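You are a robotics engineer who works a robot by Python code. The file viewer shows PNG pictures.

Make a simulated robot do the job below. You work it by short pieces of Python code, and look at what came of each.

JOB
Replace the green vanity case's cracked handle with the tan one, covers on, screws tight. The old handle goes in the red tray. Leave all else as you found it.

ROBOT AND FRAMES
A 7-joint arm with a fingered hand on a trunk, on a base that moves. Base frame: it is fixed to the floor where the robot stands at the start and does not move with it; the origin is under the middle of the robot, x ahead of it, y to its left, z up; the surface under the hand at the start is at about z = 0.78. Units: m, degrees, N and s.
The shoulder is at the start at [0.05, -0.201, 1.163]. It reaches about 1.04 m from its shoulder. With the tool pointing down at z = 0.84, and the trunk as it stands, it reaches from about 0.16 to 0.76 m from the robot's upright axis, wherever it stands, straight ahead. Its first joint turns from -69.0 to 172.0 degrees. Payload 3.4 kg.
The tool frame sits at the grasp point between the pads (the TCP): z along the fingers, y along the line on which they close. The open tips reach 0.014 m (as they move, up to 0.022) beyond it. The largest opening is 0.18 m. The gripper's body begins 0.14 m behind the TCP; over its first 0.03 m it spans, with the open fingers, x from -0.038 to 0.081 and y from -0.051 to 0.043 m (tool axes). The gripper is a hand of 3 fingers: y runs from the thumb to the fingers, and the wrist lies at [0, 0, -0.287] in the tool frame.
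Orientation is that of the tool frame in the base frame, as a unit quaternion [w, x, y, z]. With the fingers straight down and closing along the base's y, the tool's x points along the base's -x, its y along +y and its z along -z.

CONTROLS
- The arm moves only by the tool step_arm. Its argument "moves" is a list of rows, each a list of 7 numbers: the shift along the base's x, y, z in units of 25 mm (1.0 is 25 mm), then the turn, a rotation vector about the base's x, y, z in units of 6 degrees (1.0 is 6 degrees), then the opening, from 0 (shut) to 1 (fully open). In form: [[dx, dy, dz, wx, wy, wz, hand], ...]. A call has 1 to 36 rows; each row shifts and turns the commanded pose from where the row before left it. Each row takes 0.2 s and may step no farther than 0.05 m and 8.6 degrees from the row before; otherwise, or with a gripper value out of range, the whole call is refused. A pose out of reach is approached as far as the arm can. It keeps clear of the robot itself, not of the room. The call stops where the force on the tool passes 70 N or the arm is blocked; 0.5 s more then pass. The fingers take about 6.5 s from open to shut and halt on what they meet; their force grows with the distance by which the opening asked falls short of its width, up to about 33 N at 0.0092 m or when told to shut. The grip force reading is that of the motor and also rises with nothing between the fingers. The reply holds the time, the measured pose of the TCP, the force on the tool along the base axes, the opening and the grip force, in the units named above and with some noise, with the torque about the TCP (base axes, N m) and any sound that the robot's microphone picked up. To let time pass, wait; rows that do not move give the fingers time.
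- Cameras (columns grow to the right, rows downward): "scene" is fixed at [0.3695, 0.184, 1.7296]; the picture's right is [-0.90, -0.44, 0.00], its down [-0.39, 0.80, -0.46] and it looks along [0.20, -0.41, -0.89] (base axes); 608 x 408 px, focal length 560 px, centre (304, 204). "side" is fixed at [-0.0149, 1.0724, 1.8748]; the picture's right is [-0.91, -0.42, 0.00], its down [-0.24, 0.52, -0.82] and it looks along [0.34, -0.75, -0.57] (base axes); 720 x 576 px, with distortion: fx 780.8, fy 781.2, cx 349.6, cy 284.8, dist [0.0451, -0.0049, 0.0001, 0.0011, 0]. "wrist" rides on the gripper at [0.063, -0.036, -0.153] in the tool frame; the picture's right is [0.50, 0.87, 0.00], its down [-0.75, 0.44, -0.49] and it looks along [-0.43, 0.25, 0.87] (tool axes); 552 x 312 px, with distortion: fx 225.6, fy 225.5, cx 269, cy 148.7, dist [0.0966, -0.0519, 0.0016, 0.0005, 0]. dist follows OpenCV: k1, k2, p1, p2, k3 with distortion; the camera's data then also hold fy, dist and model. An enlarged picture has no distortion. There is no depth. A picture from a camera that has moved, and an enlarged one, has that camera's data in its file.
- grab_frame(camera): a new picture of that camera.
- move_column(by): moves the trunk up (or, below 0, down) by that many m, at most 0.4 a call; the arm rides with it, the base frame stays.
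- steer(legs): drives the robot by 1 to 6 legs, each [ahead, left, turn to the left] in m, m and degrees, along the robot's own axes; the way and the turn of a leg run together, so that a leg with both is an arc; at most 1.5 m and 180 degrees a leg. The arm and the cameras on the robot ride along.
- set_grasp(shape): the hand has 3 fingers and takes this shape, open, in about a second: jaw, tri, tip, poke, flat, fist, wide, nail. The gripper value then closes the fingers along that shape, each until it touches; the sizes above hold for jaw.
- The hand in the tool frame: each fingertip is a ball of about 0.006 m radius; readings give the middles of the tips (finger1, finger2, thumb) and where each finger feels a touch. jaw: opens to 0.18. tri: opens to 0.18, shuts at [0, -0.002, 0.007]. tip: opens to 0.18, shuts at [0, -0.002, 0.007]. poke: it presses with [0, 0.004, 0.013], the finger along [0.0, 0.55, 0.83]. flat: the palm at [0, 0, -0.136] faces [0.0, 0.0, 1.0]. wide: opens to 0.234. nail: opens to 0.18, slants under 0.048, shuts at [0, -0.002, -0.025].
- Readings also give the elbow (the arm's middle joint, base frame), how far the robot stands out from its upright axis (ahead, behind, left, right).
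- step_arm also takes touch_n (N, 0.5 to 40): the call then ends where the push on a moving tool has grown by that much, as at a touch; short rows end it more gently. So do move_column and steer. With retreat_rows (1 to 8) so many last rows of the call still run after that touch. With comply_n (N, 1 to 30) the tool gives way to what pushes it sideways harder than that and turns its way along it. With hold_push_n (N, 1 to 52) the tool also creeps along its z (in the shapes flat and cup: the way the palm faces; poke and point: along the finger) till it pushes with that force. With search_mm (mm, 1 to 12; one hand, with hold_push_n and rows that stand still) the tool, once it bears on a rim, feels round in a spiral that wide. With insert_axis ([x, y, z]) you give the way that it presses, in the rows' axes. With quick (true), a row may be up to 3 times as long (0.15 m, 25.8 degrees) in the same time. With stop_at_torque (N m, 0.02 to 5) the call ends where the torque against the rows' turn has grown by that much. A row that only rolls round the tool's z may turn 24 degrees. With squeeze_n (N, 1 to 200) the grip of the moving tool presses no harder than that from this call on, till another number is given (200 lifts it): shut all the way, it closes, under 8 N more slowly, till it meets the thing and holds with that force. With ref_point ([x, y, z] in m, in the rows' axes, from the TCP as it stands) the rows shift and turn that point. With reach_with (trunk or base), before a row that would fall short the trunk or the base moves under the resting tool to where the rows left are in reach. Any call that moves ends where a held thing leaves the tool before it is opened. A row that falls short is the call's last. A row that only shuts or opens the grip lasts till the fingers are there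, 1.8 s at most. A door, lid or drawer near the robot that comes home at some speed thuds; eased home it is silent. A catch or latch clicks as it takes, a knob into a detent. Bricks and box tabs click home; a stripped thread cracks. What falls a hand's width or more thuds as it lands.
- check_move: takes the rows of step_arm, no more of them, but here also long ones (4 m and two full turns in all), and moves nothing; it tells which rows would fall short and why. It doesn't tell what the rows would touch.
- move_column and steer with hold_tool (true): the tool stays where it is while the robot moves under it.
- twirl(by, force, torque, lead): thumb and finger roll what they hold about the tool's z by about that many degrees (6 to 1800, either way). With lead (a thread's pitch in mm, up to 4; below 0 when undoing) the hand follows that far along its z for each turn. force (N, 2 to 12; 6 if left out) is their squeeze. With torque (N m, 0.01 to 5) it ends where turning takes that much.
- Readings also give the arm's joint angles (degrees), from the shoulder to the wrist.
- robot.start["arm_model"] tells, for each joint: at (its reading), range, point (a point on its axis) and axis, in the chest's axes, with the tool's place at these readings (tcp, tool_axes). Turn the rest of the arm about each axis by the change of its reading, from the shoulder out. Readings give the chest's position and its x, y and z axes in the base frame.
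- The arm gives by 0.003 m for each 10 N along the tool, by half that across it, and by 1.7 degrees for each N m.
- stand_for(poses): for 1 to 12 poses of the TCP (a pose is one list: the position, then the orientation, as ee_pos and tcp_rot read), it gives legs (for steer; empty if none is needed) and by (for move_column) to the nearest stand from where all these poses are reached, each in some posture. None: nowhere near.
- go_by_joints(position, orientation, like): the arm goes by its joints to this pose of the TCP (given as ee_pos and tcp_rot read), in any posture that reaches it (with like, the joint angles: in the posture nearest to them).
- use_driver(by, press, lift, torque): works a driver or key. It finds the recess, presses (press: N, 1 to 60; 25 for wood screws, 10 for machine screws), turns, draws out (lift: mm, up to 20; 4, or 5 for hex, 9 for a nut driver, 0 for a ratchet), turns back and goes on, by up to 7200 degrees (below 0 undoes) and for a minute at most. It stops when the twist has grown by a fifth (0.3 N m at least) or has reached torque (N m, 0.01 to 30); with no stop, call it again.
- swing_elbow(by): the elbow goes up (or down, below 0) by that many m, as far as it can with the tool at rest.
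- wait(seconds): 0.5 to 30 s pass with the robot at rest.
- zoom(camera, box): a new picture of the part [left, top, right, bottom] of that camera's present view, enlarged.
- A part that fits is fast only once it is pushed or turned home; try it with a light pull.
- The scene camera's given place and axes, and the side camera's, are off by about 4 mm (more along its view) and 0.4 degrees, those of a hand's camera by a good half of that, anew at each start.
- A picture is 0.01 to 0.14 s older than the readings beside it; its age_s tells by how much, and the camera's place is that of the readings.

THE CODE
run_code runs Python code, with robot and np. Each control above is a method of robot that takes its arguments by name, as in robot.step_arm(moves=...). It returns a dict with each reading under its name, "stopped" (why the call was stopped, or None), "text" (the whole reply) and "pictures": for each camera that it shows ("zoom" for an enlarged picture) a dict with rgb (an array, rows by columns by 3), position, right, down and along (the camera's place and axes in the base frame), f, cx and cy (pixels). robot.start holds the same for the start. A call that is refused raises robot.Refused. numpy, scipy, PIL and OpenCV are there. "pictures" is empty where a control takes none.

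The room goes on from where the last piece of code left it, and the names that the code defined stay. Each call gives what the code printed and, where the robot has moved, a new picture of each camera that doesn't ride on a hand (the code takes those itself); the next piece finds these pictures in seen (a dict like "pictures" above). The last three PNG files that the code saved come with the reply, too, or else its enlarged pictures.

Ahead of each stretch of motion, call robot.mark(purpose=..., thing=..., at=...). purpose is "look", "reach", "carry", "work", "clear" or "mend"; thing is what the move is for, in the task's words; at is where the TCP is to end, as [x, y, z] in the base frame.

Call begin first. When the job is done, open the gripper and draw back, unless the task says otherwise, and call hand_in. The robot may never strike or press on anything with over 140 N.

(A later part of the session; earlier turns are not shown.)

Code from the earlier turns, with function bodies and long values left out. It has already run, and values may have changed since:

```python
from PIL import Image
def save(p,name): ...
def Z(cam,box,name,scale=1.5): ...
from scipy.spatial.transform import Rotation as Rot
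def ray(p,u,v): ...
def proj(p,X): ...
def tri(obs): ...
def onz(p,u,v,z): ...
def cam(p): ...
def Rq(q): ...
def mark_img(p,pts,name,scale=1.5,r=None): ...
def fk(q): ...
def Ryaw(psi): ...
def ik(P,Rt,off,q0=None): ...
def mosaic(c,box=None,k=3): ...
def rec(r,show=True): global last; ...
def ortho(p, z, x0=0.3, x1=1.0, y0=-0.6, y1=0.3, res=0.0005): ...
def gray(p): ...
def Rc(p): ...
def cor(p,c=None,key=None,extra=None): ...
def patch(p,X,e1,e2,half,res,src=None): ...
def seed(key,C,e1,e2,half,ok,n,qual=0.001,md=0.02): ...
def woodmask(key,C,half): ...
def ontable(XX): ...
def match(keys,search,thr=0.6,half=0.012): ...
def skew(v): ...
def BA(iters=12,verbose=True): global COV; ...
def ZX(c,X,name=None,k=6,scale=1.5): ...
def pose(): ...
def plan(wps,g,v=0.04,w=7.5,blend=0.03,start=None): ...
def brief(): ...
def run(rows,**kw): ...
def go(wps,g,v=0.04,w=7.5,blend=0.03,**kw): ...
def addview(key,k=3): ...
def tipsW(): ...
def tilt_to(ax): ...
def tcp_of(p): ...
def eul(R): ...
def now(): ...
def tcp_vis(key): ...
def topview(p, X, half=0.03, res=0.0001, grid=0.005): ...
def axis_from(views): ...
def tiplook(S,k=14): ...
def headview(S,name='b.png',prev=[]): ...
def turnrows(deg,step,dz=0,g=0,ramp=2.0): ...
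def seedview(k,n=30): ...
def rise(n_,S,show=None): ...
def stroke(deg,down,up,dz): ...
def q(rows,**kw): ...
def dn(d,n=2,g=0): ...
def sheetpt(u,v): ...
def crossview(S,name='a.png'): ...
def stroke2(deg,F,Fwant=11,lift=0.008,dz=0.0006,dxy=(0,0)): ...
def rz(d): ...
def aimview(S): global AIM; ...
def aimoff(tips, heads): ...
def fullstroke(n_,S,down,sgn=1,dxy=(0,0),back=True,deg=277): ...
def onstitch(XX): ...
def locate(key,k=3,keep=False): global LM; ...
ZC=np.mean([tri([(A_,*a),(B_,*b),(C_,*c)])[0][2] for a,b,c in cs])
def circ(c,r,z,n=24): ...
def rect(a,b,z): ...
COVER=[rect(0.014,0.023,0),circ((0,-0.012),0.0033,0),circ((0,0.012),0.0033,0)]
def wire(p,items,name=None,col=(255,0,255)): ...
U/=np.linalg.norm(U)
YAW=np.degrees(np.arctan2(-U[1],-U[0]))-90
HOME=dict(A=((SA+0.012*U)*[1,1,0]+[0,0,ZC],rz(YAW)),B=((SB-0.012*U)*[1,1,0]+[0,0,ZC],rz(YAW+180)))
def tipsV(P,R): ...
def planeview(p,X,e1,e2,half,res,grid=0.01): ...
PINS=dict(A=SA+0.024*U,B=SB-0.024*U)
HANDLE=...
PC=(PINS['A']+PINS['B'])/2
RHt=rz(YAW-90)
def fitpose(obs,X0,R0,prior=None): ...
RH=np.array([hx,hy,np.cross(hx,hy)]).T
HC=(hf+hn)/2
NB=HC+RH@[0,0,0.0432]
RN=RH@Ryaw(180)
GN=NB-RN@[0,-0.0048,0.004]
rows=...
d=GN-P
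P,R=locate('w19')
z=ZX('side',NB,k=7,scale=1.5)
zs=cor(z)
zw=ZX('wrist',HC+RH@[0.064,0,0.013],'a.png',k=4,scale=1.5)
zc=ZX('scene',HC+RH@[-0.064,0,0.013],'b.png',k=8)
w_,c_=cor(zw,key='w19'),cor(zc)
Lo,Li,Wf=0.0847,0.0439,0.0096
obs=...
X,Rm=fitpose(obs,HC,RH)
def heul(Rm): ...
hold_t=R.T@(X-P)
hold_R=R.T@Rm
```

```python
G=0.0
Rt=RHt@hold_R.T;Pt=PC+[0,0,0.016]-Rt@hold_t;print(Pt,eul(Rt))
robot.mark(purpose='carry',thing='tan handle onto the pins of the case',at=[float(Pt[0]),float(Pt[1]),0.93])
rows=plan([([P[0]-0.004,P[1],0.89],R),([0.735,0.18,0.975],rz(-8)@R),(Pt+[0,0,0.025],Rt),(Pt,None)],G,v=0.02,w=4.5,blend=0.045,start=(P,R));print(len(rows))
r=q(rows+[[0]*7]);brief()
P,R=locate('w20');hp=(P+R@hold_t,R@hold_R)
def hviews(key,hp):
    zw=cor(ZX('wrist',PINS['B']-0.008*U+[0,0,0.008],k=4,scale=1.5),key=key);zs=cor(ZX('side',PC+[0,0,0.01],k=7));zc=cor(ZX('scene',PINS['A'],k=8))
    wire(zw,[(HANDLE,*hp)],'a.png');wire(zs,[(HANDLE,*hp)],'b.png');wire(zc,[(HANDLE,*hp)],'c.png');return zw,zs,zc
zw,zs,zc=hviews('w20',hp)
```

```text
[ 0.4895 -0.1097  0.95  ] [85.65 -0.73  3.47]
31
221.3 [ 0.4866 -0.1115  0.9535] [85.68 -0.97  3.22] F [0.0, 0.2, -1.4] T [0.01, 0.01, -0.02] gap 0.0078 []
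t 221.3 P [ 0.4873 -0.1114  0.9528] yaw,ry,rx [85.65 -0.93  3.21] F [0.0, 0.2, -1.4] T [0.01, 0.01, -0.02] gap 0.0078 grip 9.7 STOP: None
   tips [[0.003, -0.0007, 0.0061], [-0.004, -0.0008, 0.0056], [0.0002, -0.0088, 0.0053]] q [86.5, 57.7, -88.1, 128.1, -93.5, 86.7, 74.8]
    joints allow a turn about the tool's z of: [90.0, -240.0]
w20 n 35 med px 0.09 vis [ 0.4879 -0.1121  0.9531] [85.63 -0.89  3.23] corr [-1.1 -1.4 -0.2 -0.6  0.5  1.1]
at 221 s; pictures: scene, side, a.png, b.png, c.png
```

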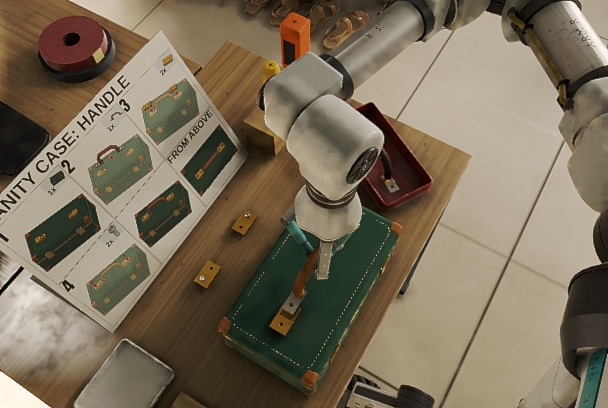

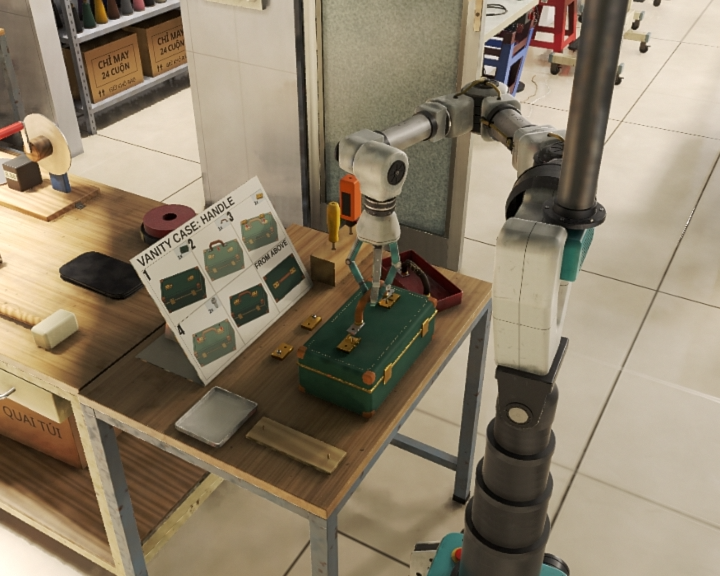

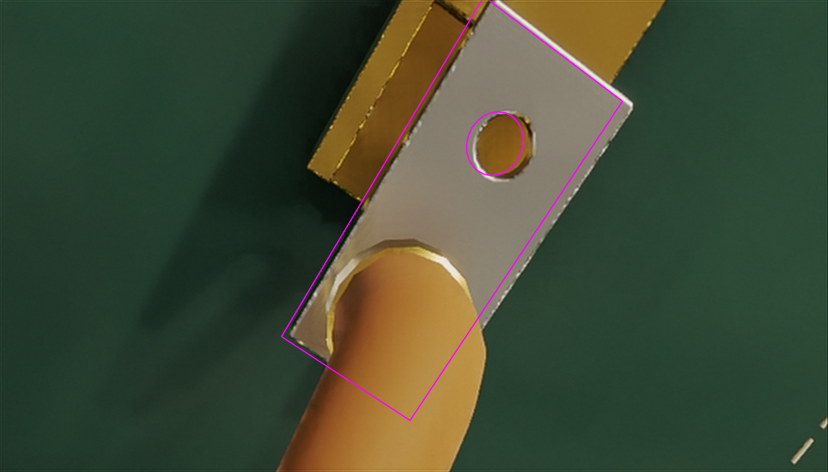

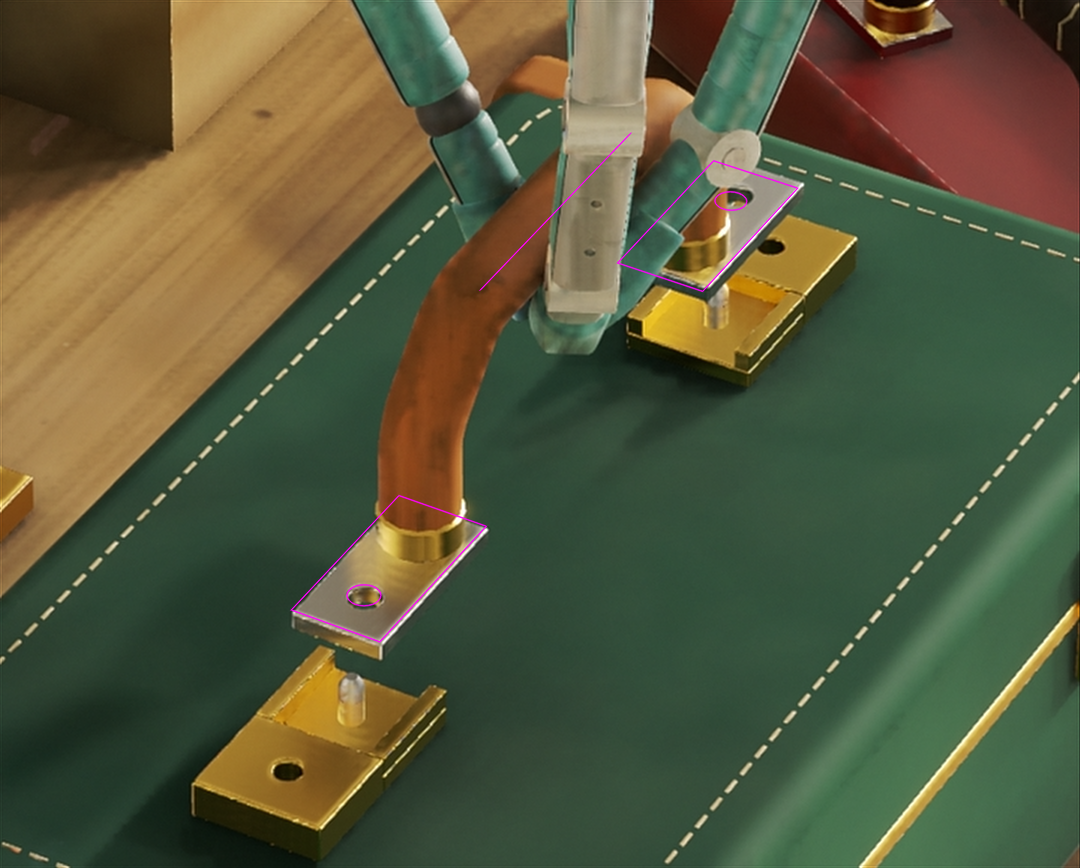

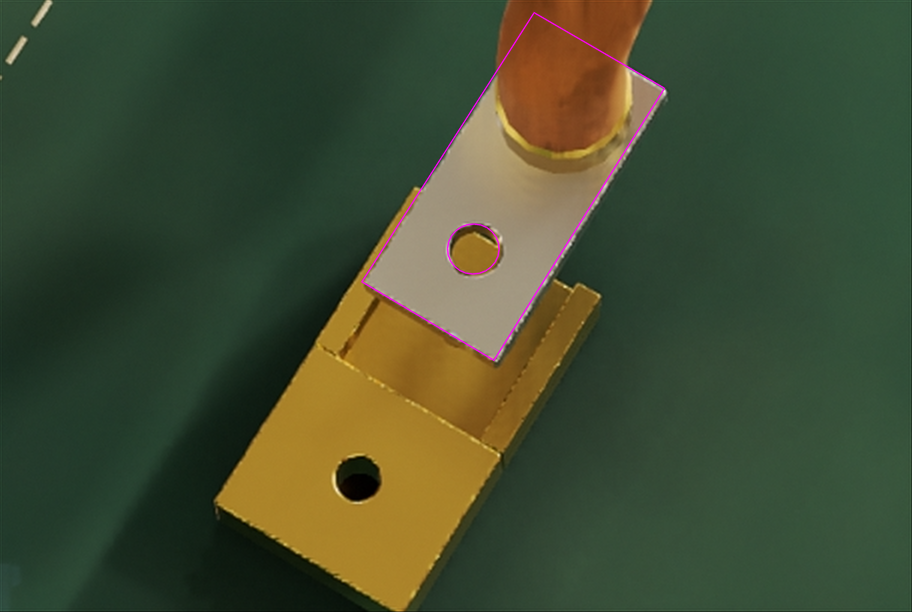

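```python
obs=[(zw,[0.074,0,0],(504,146)),(zw,[Lo,-Wf,0],(633,105)),(zw,[Li,Wf,0],(290,335)),(zs,[-0.074,0,0],(364.5,598)),(zs,[-Lo,Wf,0],(293,613)),(zs,[-Lo,-Wf,0],(382,644)),(zs,[-Li,-Wf,0],(489,528)),(zs,[Lo,-Wf,0],(804,184)),(zs,[Li,-Wf,0],(709,290)),
(zc,[-0.074,0,0],(475,250.5)),(zc,[-Lo,Wf,0],(362,283)),(zc,[-Lo,-Wf,0],(496,361)),(zc,[-Li,-Wf,0],(667,90))]
X,Rm=fitpose(obs,*hp);print(X-PC,heul(Rm),YAW-90)
PINS['A']+=[0,-0.0002,0];PINS['B']+=[0.0001,-0.0003,0];PC=(PINS['A']+PINS['B'])/2
hold_t=R.T@(X-P);hold_R=R.T@Rm
Rt=RHt@hold_R.T;Pt=PC+[0,0,0.0065]-Rt@hold_t;print(Pt-P,eul(Rt))
r=q(plan([(Pt,Rt)],G,v=0.005,start=(P,R))+[[0]*7]*2)
P,R=locate('w21');hp=(P+R@hold_t,R@hold_R);print(hp[0]-PC,heul(hp[1]))
zw,zs,zc=hviews('w21',hp)
```

```text
res mm [ 0.13  0.08  0.11  0.   -0.07  0.31  0.16  0.03 -0.06  0.13 -0.23  0.11 -0.11 -0.08 -0.12  0.21 -0.35 -0.08  0.12 -0.17  0.32 -0.13 -0.02 -0.07
  0.12 -0.18]
[-0.0022 -0.0028  0.019 ] [-95.46  -0.85  -0.78] -95.06770556391757
[ 0.0018  0.0021 -0.0125] [86.09 -1.71  4.02]
222.8 [ 0.4879 -0.1097  0.9385] [86.14 -1.85  4.26] F [0.0, -0.2, 0.5] T [0.03, 0.02, 0.0] gap 0.0078 ['mean force: [0.14, -0.09, -0.45]']
w21 n 34 med px 0.07 vis [ 0.489  -0.11    0.9391] [86.12 -1.74  4.23] corr [-1.3 -0.5 -0.9 -0.4  1.2  1.1]
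[-0.0006  0.0001  0.005 ] [-95.04   0.22   0.01]
at 223 s; pictures: scene, side, a.png, b.png, c.png
```

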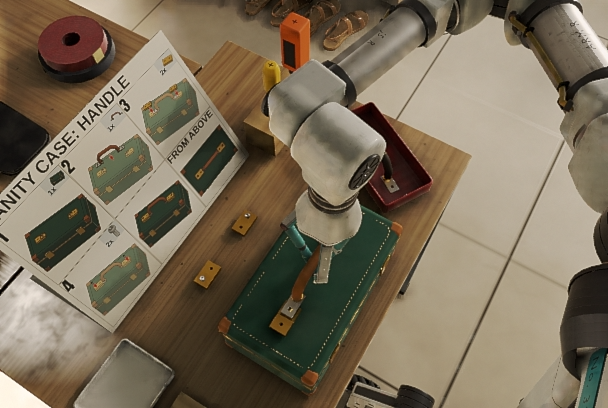

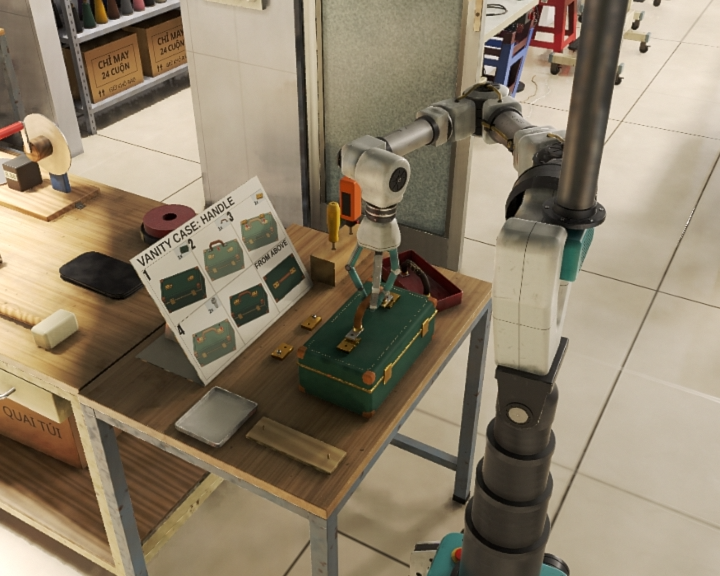

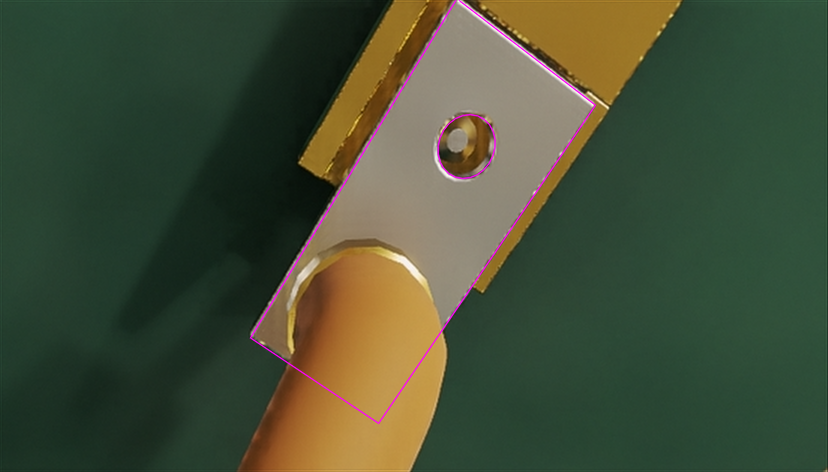

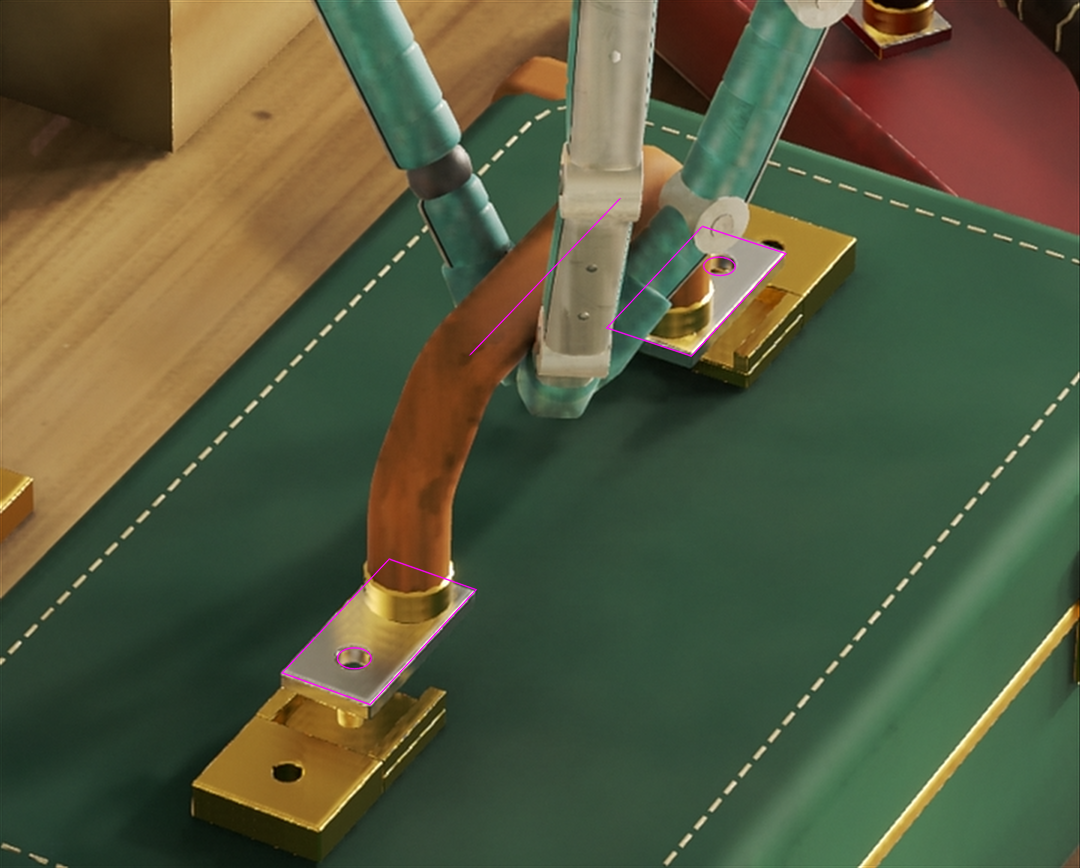

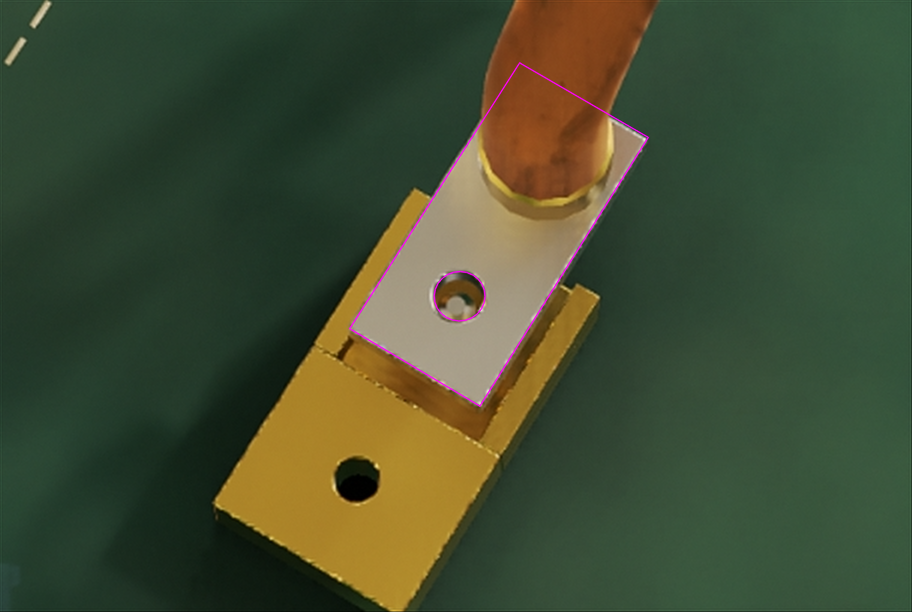

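```python
r=q([[0.02,0,-0.05,0,0,0,0]]+dn(0.0135,6)+[[0]*7])
P,R=locate('w22');seat=(PC*[1,1,0]+[0,0,ZC-0.0085],RHt)
zw,zs,zc=hviews('w22',seat)
```

```text
224.6 [ 0.4894 -0.1091  0.9253] [86.2  -1.79  4.2 ] F [0.1, 0.2, -0.3] T [0.0, 0.03, 0.0] gap 0.0077 []
w22 n 35 med px 0.09 vis [ 0.4899 -0.1102  0.9255] [86.1  -1.76  4.22] corr [ 0.  -1.1 -1.  -0.4 -0.4  1.4]
at 225 s; pictures: scene, side, a.png, b.png, c.png
```

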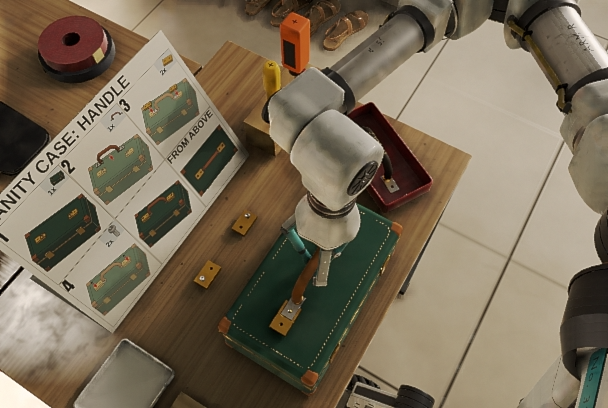

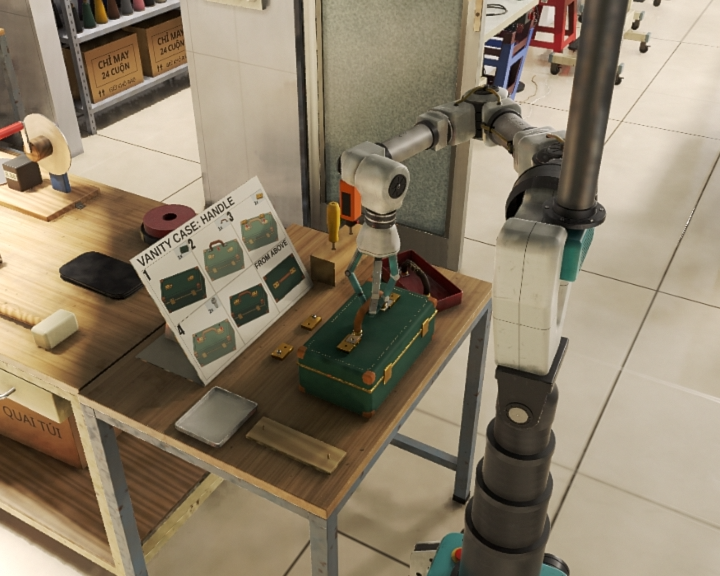

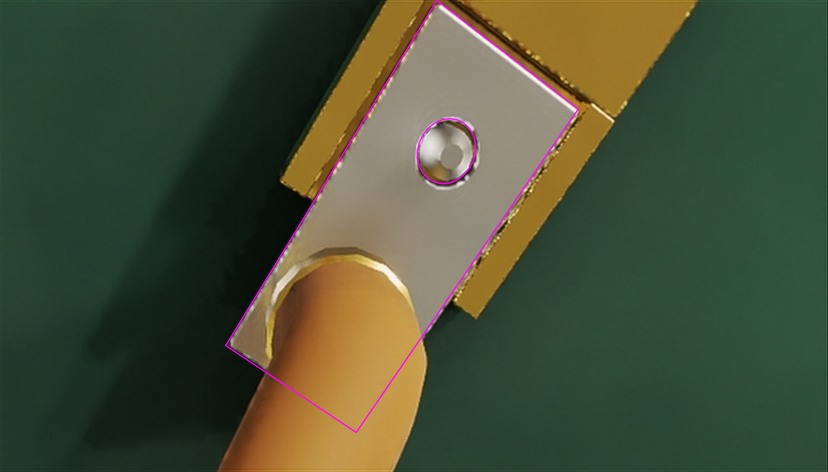

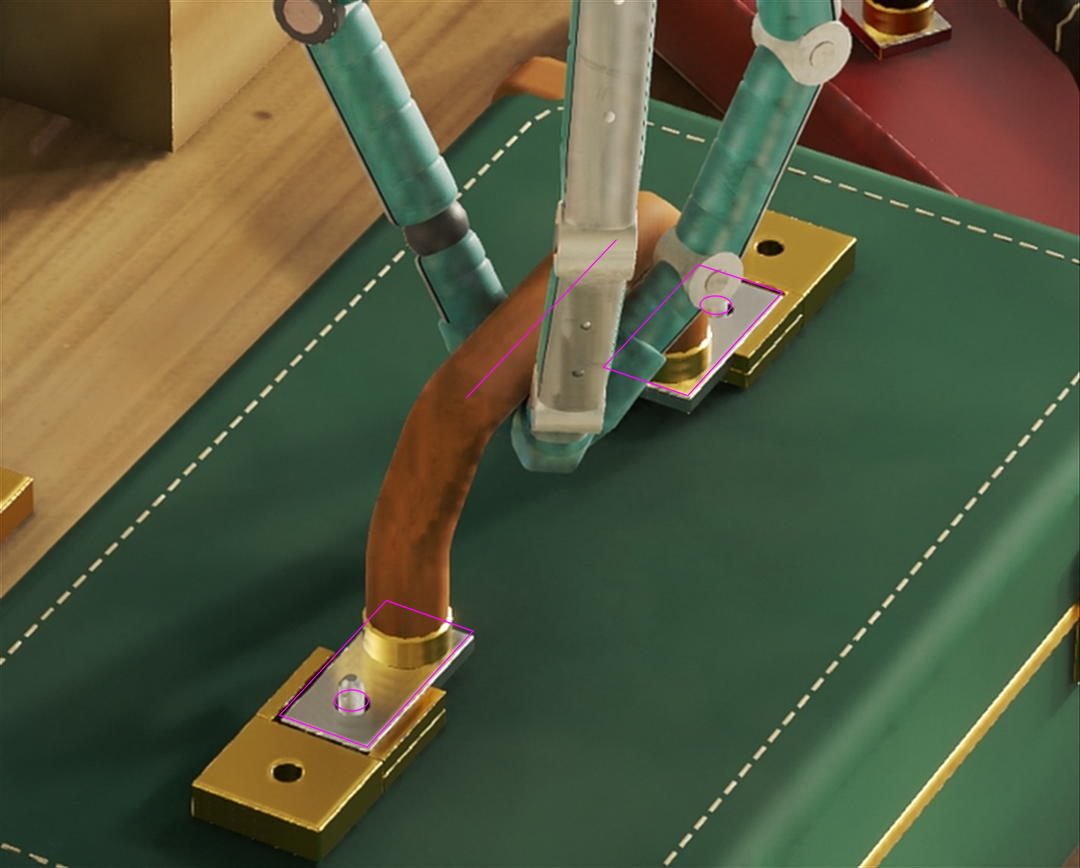

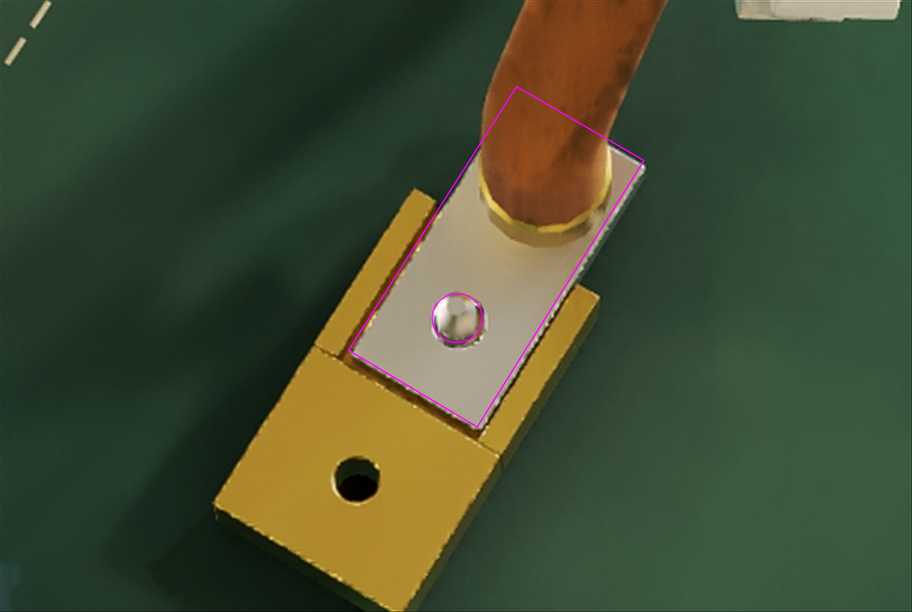

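```python
robot.mark(purpose='clear',thing='tan handle',at=[0.49,-0.11,0.99])
r=q([[0]*6+[0.26]]);brief()
CV={}
for n_,X in (('B',[0.67,-0.183,0.787]),('A',[0.681,-0.058,0.787])): CV[n_]=(np.array(X),cor(ZX('scene',X,k=8,scale=1)),cor(ZX('side',X,k=12,scale=1)))
Image.fromarray(np.vstack([np.hstack([topview(CV[n_][i],CV[n_][0],0.03,0.0001,0.005) for n_ in 'AB']) for i in (1,2)])).save('a.png')
```

```text
225.5 [ 0.4894 -0.1093  0.9251] [86.19 -1.81  4.21] F [-0.4, 0.9, -0.1] T [0.02, 0.01, 0.01] gap 0.0471 ['mean force: [0.05, -0.09, -0.02]']
t 225.5 P [ 0.4906 -0.1096  0.925 ] yaw,ry,rx [86.17 -1.76  4.16] F [-0.4, 0.9, -0.1] T [0.02, 0.01, 0.01] gap 0.0471 grip 0.0 STOP: None
   tips [[0.0247, 0.0149, 0.0084], [-0.0257, 0.0147, 0.0072], [0.0007, -0.03, 0.0079]] q [83.3, 58.3, -89.2, 128.0, -97.7, 83.4, 73.9]
    mean force: [0.05, -0.09, -0.02]
    joints allow a turn about the tool's z of: [100.0, -240.0]
at 226 s; pictures: scene, side, a.png
```

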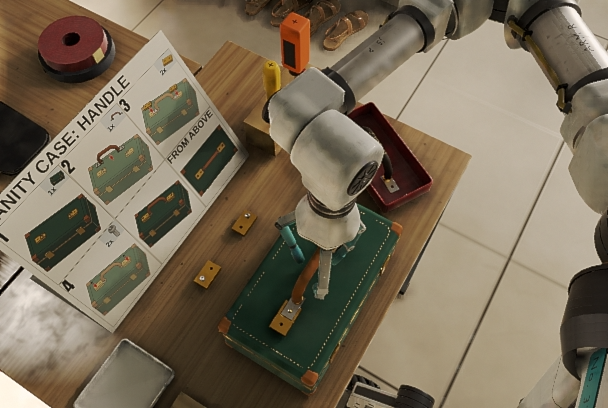

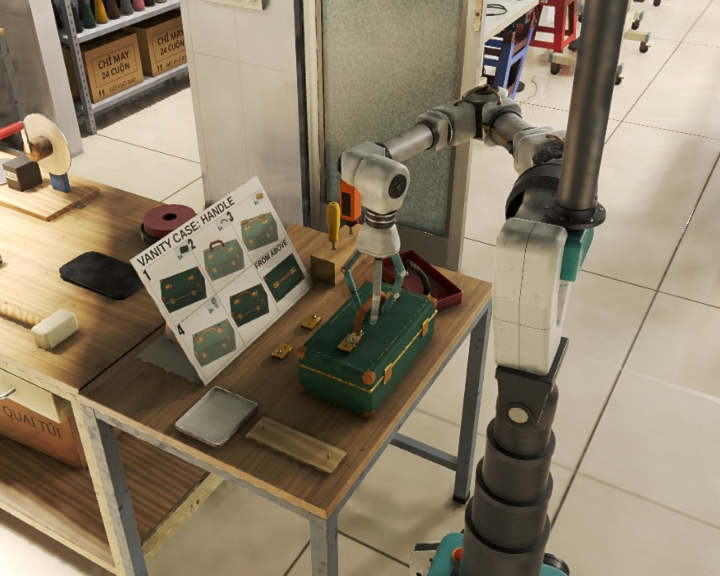

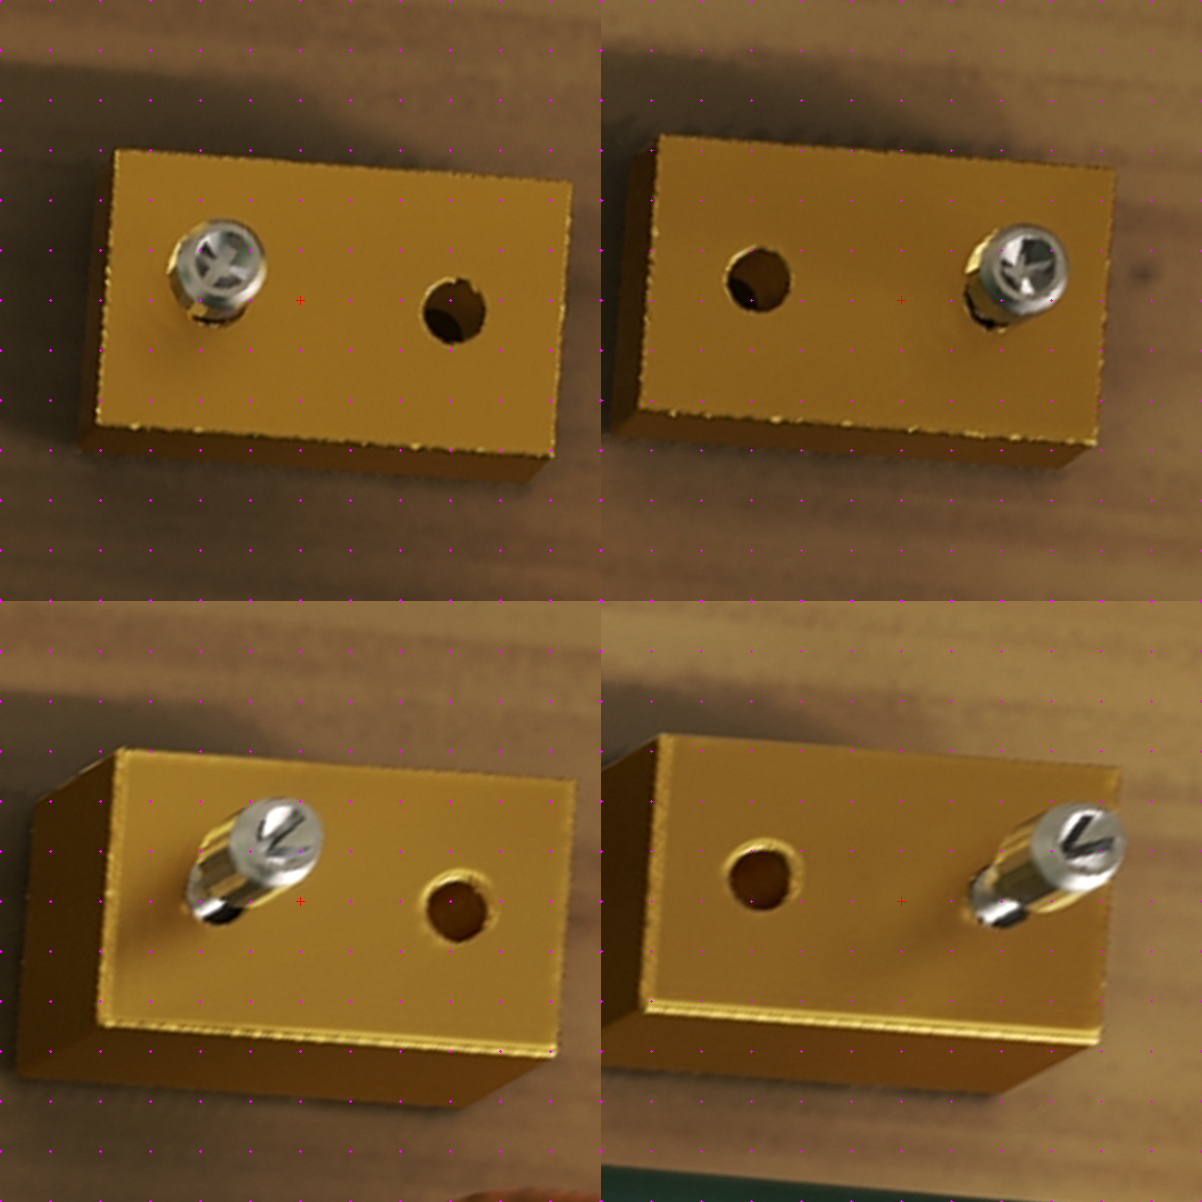

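```python
CP=dict(A=(np.array([0.6807,-0.0613,0.7872]),rz(-4.26)),B=(np.array([0.6711,-0.1806,0.7872]),rz(180-4.45)))
Gp=CP['B'][0]+CP['B'][1]@[0,0.0064,0];Gp[2]=0.794;Rp=Ryaw(120-4.45)
P,R=tcp_vis('w22')
robot.mark(purpose='reach',thing='right cover',at=[float(x) for x in Gp])
rows=plan([(P+R@[0,0,-0.062],R),([0.66,-0.185,0.965],Rp),(Gp+[0,0,0.07],None),(Gp+[0,0,0.012],None)],0.26,v=0.04,blend=0.022,start=(P,R))
r=q(rows+[[0]*6+[0.26]])
P,R=locate('w23');d=Gp-P;print(d,eul(Rp))
z=ZX('wrist',CP['B'][0],k=4,scale=1.5);wire(cor(z,key='w23'),[(COVER,*CP['B'])],'a.png')
z=ZX('side',PC+[0,0,0.01],k=7);wire(cor(z),[(HANDLE,*seat)],'b.png');
```

```text
228.5 [ 0.6698 -0.1854  0.804 ] [115.4    0.15   0.03] F [-0.3, 0.2, -0.1] T [0.01, -0.02, 0.01] gap 0.0469 []
w23 n 40 med px 0.16 vis [ 0.6704 -0.1847  0.8037] [115.36   0.13  -0.02] corr [-1.  -0.1  0.3  0.6 -0.   0.7]
[ 0.0002 -0.0023 -0.0097] [115.55   0.    -0.  ]
at 229 s; pictures: scene, side, a.png, b.png
```

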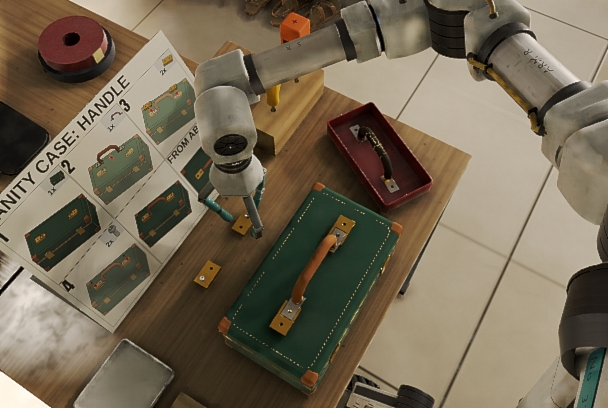

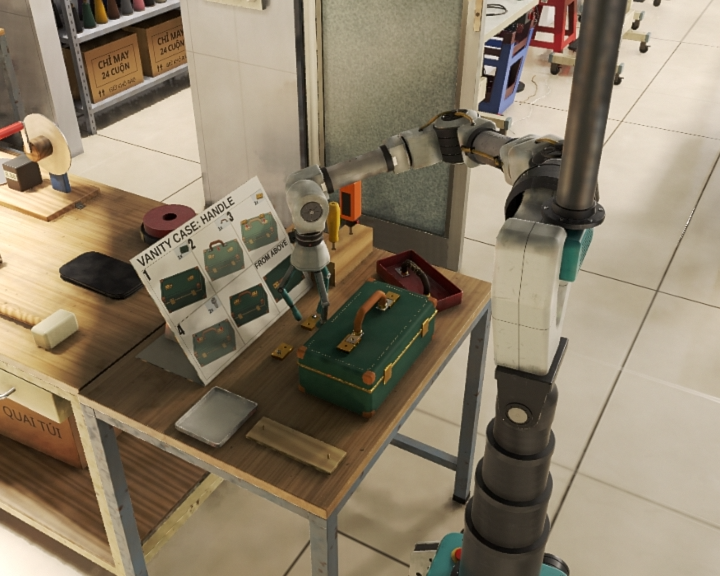

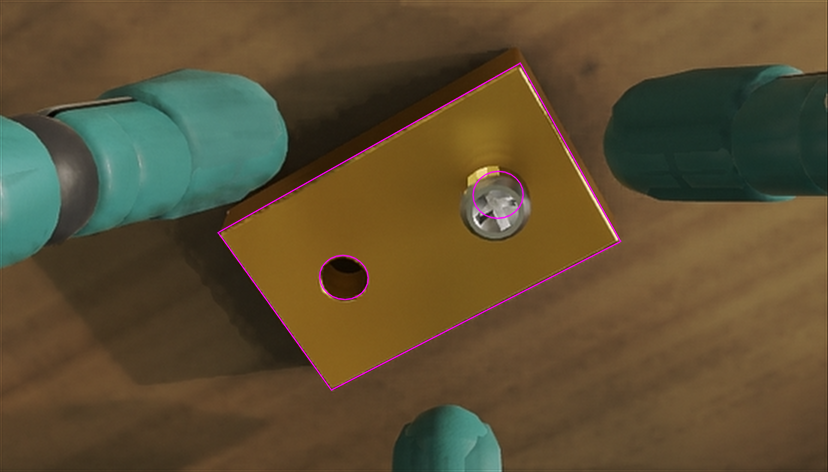

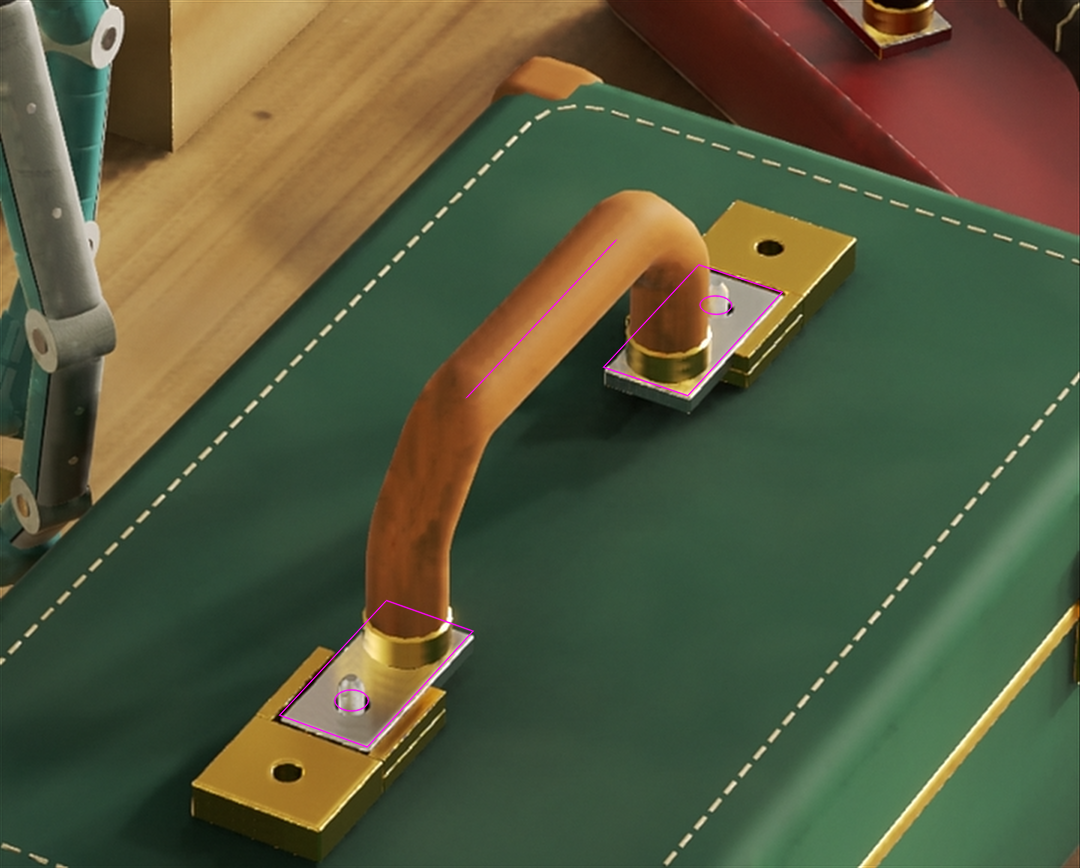

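```python
def pickcover(d,g=0.26):
    r=q([[d[0]/0.025,d[1]/0.025,-0.1,0,0,0,g]]+dn(-d[2]-0.0025+0.002,4,g),touch_n=3)
    r=q([[0]*7],squeeze_n=8);brief()
    r=q([[0,0,x,0,0,0,0] for x in (0.12,0.24,0.32)]);brief()
pickcover(d)
P,R=locate('w24')
zw=cor(ZX('wrist',P+R@[0,0,0.007],'a.png',k=4,scale=2),key='w24');zs=cor(ZX('side',P+R@[0,0,0.007],'b.png',k=12))
```

```text
229.8 [ 0.6709 -0.1881  0.7947] [115.37   0.16  -0.06] F [-0.5, 0.1, 1.7] T [-0.04, 0.04, -0.01] gap 0.0475 []
231.9 [ 0.672  -0.1872  0.7941] [115.41   0.17   0.04] F [-0.1, 0.5, 1.6] T [0.05, 0.03, 0.01] gap 0.0313 ['mean force: [-0.45, -1.47, 3.32]']
t 231.9 P [ 0.6714 -0.1871  0.7939] yaw,ry,rx [115.32   0.25   0.03] F [-0.1, 0.5, 1.6] T [0.05, 0.03, 0.01] gap 0.0313 grip 5.3 STOP: None
   tips [[0.0138, 0.0076, 0.0054], [-0.0177, 0.0121, 0.0057], [0.0005, -0.0194, 0.0058]] q [75.0, 48.5, -92.4, 86.5, -100.4, 74.9, 14.3]
    mean force: [-0.45, -1.47, 3.32]
    touch: [[0.0104, 0.0053, 0.006], [-0.016, 0.0081, 0.0072], [-0.0024, -0.0167, 0.0057]]
    joints allow a turn about the tool's z of: [160.0, -180.0]
233.7 [ 0.6697 -0.1881  0.8095] [115.36   0.19  -0.1 ] F [-0.7, -0.1, -0.9] T [0.03, 0.02, 0.04] gap 0.0308 []
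t 233.7 P [ 0.6711 -0.1886  0.8101] yaw,ry,rx [115.32   0.16  -0.04] F [-0.7, -0.1, -0.9] T [0.03, 0.02, 0.04] gap 0.0308 grip 7.5 STOP: None
   tips [[0.0132, 0.0076, 0.0056], [-0.0186, 0.0099, 0.0071], [0.0005, -0.0194, 0.0058]] q [76.2, 49.3, -91.8, 87.8, -99.9, 76.5, 14.7]
    touch: [[0.0087, 0.0066, 0.0066], [-0.0169, 0.0072, 0.0072], [-0.0021, -0.0166, 0.0061]]
    joints allow a turn about the tool's z of: [160.0, -180.0]
w24 n 51 med px 0.17 vis [ 0.6711 -0.1882  0.8101] [115.37   0.12   0.  ] corr [-0.4 -0.9 -1.2 -0.  -1.4 -1. ]
at 234 s; pictures: scene, side, a.png, b.png
```

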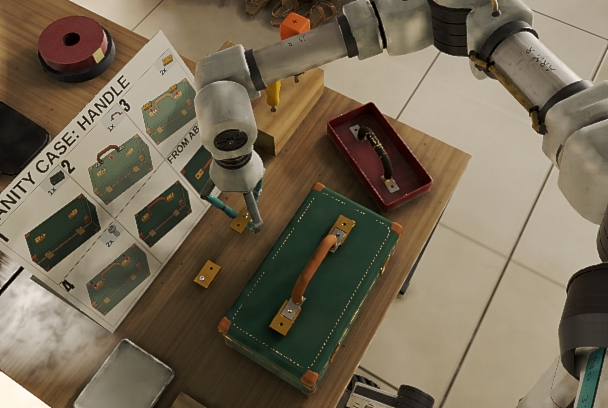

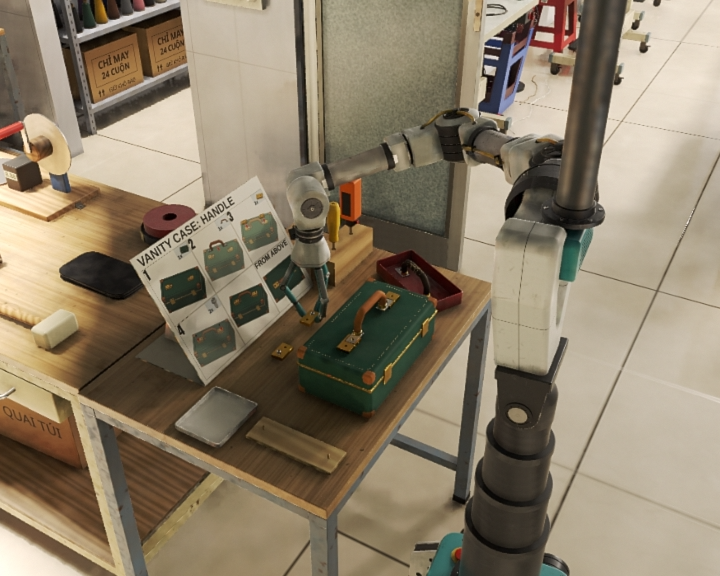

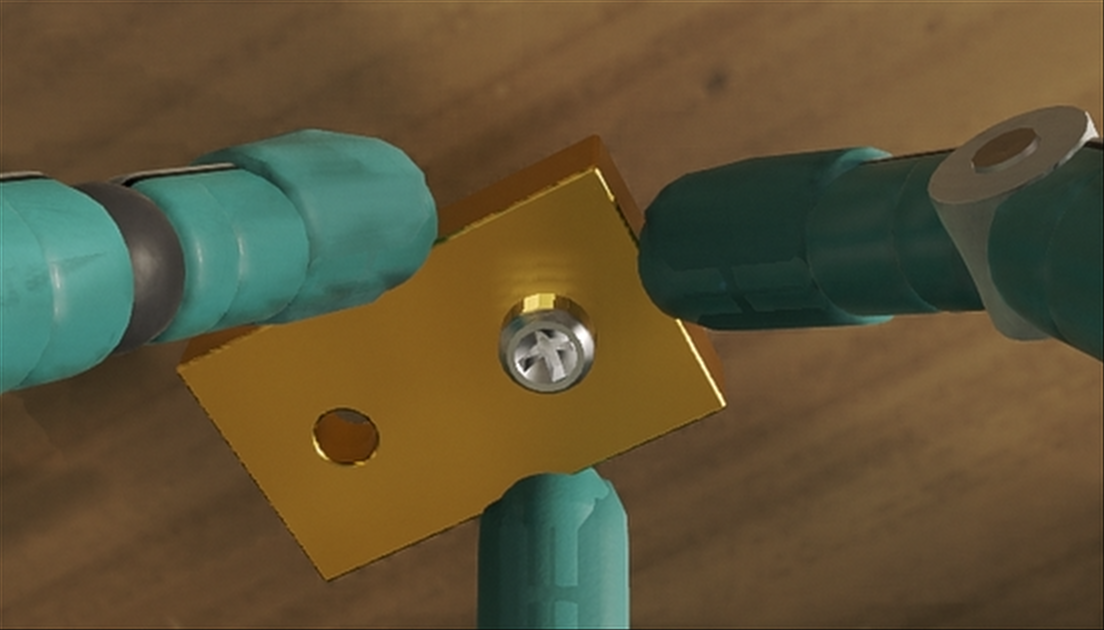

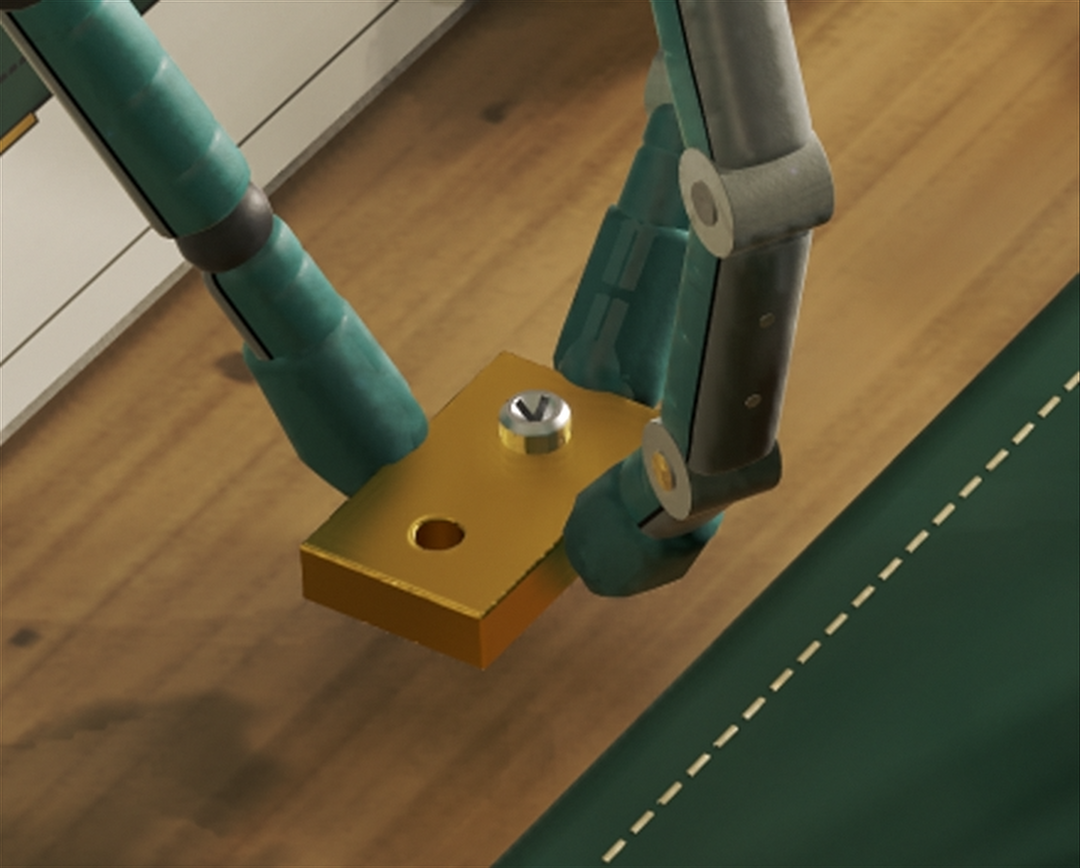

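```python
cw,cl=0.01385,0.02285
# cover frame: +y screw end; for B, +x is toward the robot
obs=[(zw,[-cw,cl,0],(598,167)),(zw,[cw,cl,0],(727,406)),(zw,[cw,-cl,0],(327,581)),(zw,[-cw,-cl,0],(176,369)),(zw,[0,-0.012,0],(346,436.5)),
(zs,[-cw,cl,0],(504,351)),(zs,[-cw,-cl,0],(300,545)),(zs,[cw,-cl,0],(481,617)),(zs,[0,-0.012,0],(437,534))]
X,Rm=fitpose(obs,CP['B'][0]+[0,0,0.016],CP['B'][1]);print(X,heul(Rm))
print([Rm.T@(t-X) for t in tipsV(P,R)]);hold_t=R.T@(X-P);hold_R=R.T@Rm
```

```text
res mm [-0.1  -0.14  0.    0.08 -0.09  0.05  0.02 -0.03  0.04 -0.02  0.   -0.02 -0.11 -0.08  0.    0.09  0.23  0.01]
[ 0.6714 -0.1759  0.8037] [173.06   0.8    1.94]
[array([-0.0018,  0.0275, -0.0002]), array([ 0.0172,  0.0018, -0.0005]), array([-0.0178,  0.0023,  0.0002])]
at 234 s; pictures: none, as the robot has not moved
```

```python
def covertarget(n_,dz,out=0):
    Xh,Rh=HOME[n_];Rt=Rh@hold_R.T;return Xh+Rh@[0,out,dz]-Rt@hold_t,Rt
Pt,Rt=covertarget('B',0.011,0.003)
robot.mark(purpose='carry',thing='right cover with its screw onto its pin',at=[float(x) for x in covertarget('B',0)[0]])
rows=plan([([P[0]-0.003,P[1],0.875],R),([0.655,-0.195,0.945],None),(Pt+[0.012,-0.008,0.02],Rt),(Pt,None)],0,v=0.032,blend=0.04,start=(P,R))
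r=q(rows+[[0]*7]);brief()
P,R=locate('w25');cp=(P+R@hold_t,R@hold_R);print(cp[0]-HOME['B'][0],heul(cp[1]),heul(HOME['B'][1]))
def cviews(key,cp):
    zw=cor(ZX('wrist',cp[0],k=4,scale=2),key=key);zs=cor(ZX('side',cp[0]-[0,0,0.004],k=12));wire(zw,[(COVER,*cp)],'a.png');wire(zs,[(COVER,*cp)],'b.png');return zw,zs
COVER[0]=rect(cw,cl,0)
zw,zs=cviews('w25',cp)
```

```text
236.7 [ 0.4844 -0.2103  0.9247] [117.27   0.87   1.93] F [-0.1, 0.2, -0.7] T [-0.04, 0.0, 0.01] gap 0.0308 []
t 236.7 P [ 0.4849 -0.2091  0.9247] yaw,ry,rx [117.21   0.97   1.93] F [-0.1, 0.2, -0.7] T [-0.04, 0.0, 0.01] gap 0.0308 grip 8.4 STOP: None
   tips [[0.0139, 0.0076, 0.0065], [-0.0178, 0.0092, 0.0067], [-0.0001, -0.0201, 0.0055]] q [83.1, 72.9, -89.0, 126.1, -94.6, 85.0, 26.2]
    touch: [[0.0096, 0.005, 0.0058], [-0.016, 0.0068, 0.0058], [-0.0018, -0.0172, 0.0061]]
    joints allow a turn about the tool's z of: [140.0, -190.0]
w25 n 45 med px 0.06 vis [ 0.4857 -0.2106  0.9242] [117.25   0.88   1.89] corr [-0.6 -1.4 -0.3  0.2  0.4  0.4]
[-0.0016 -0.0023  0.0123] [174.95  -0.12   0.13] [174.93   0.     0.  ]
at 237 s; pictures: scene, side, a.png, b.png
```

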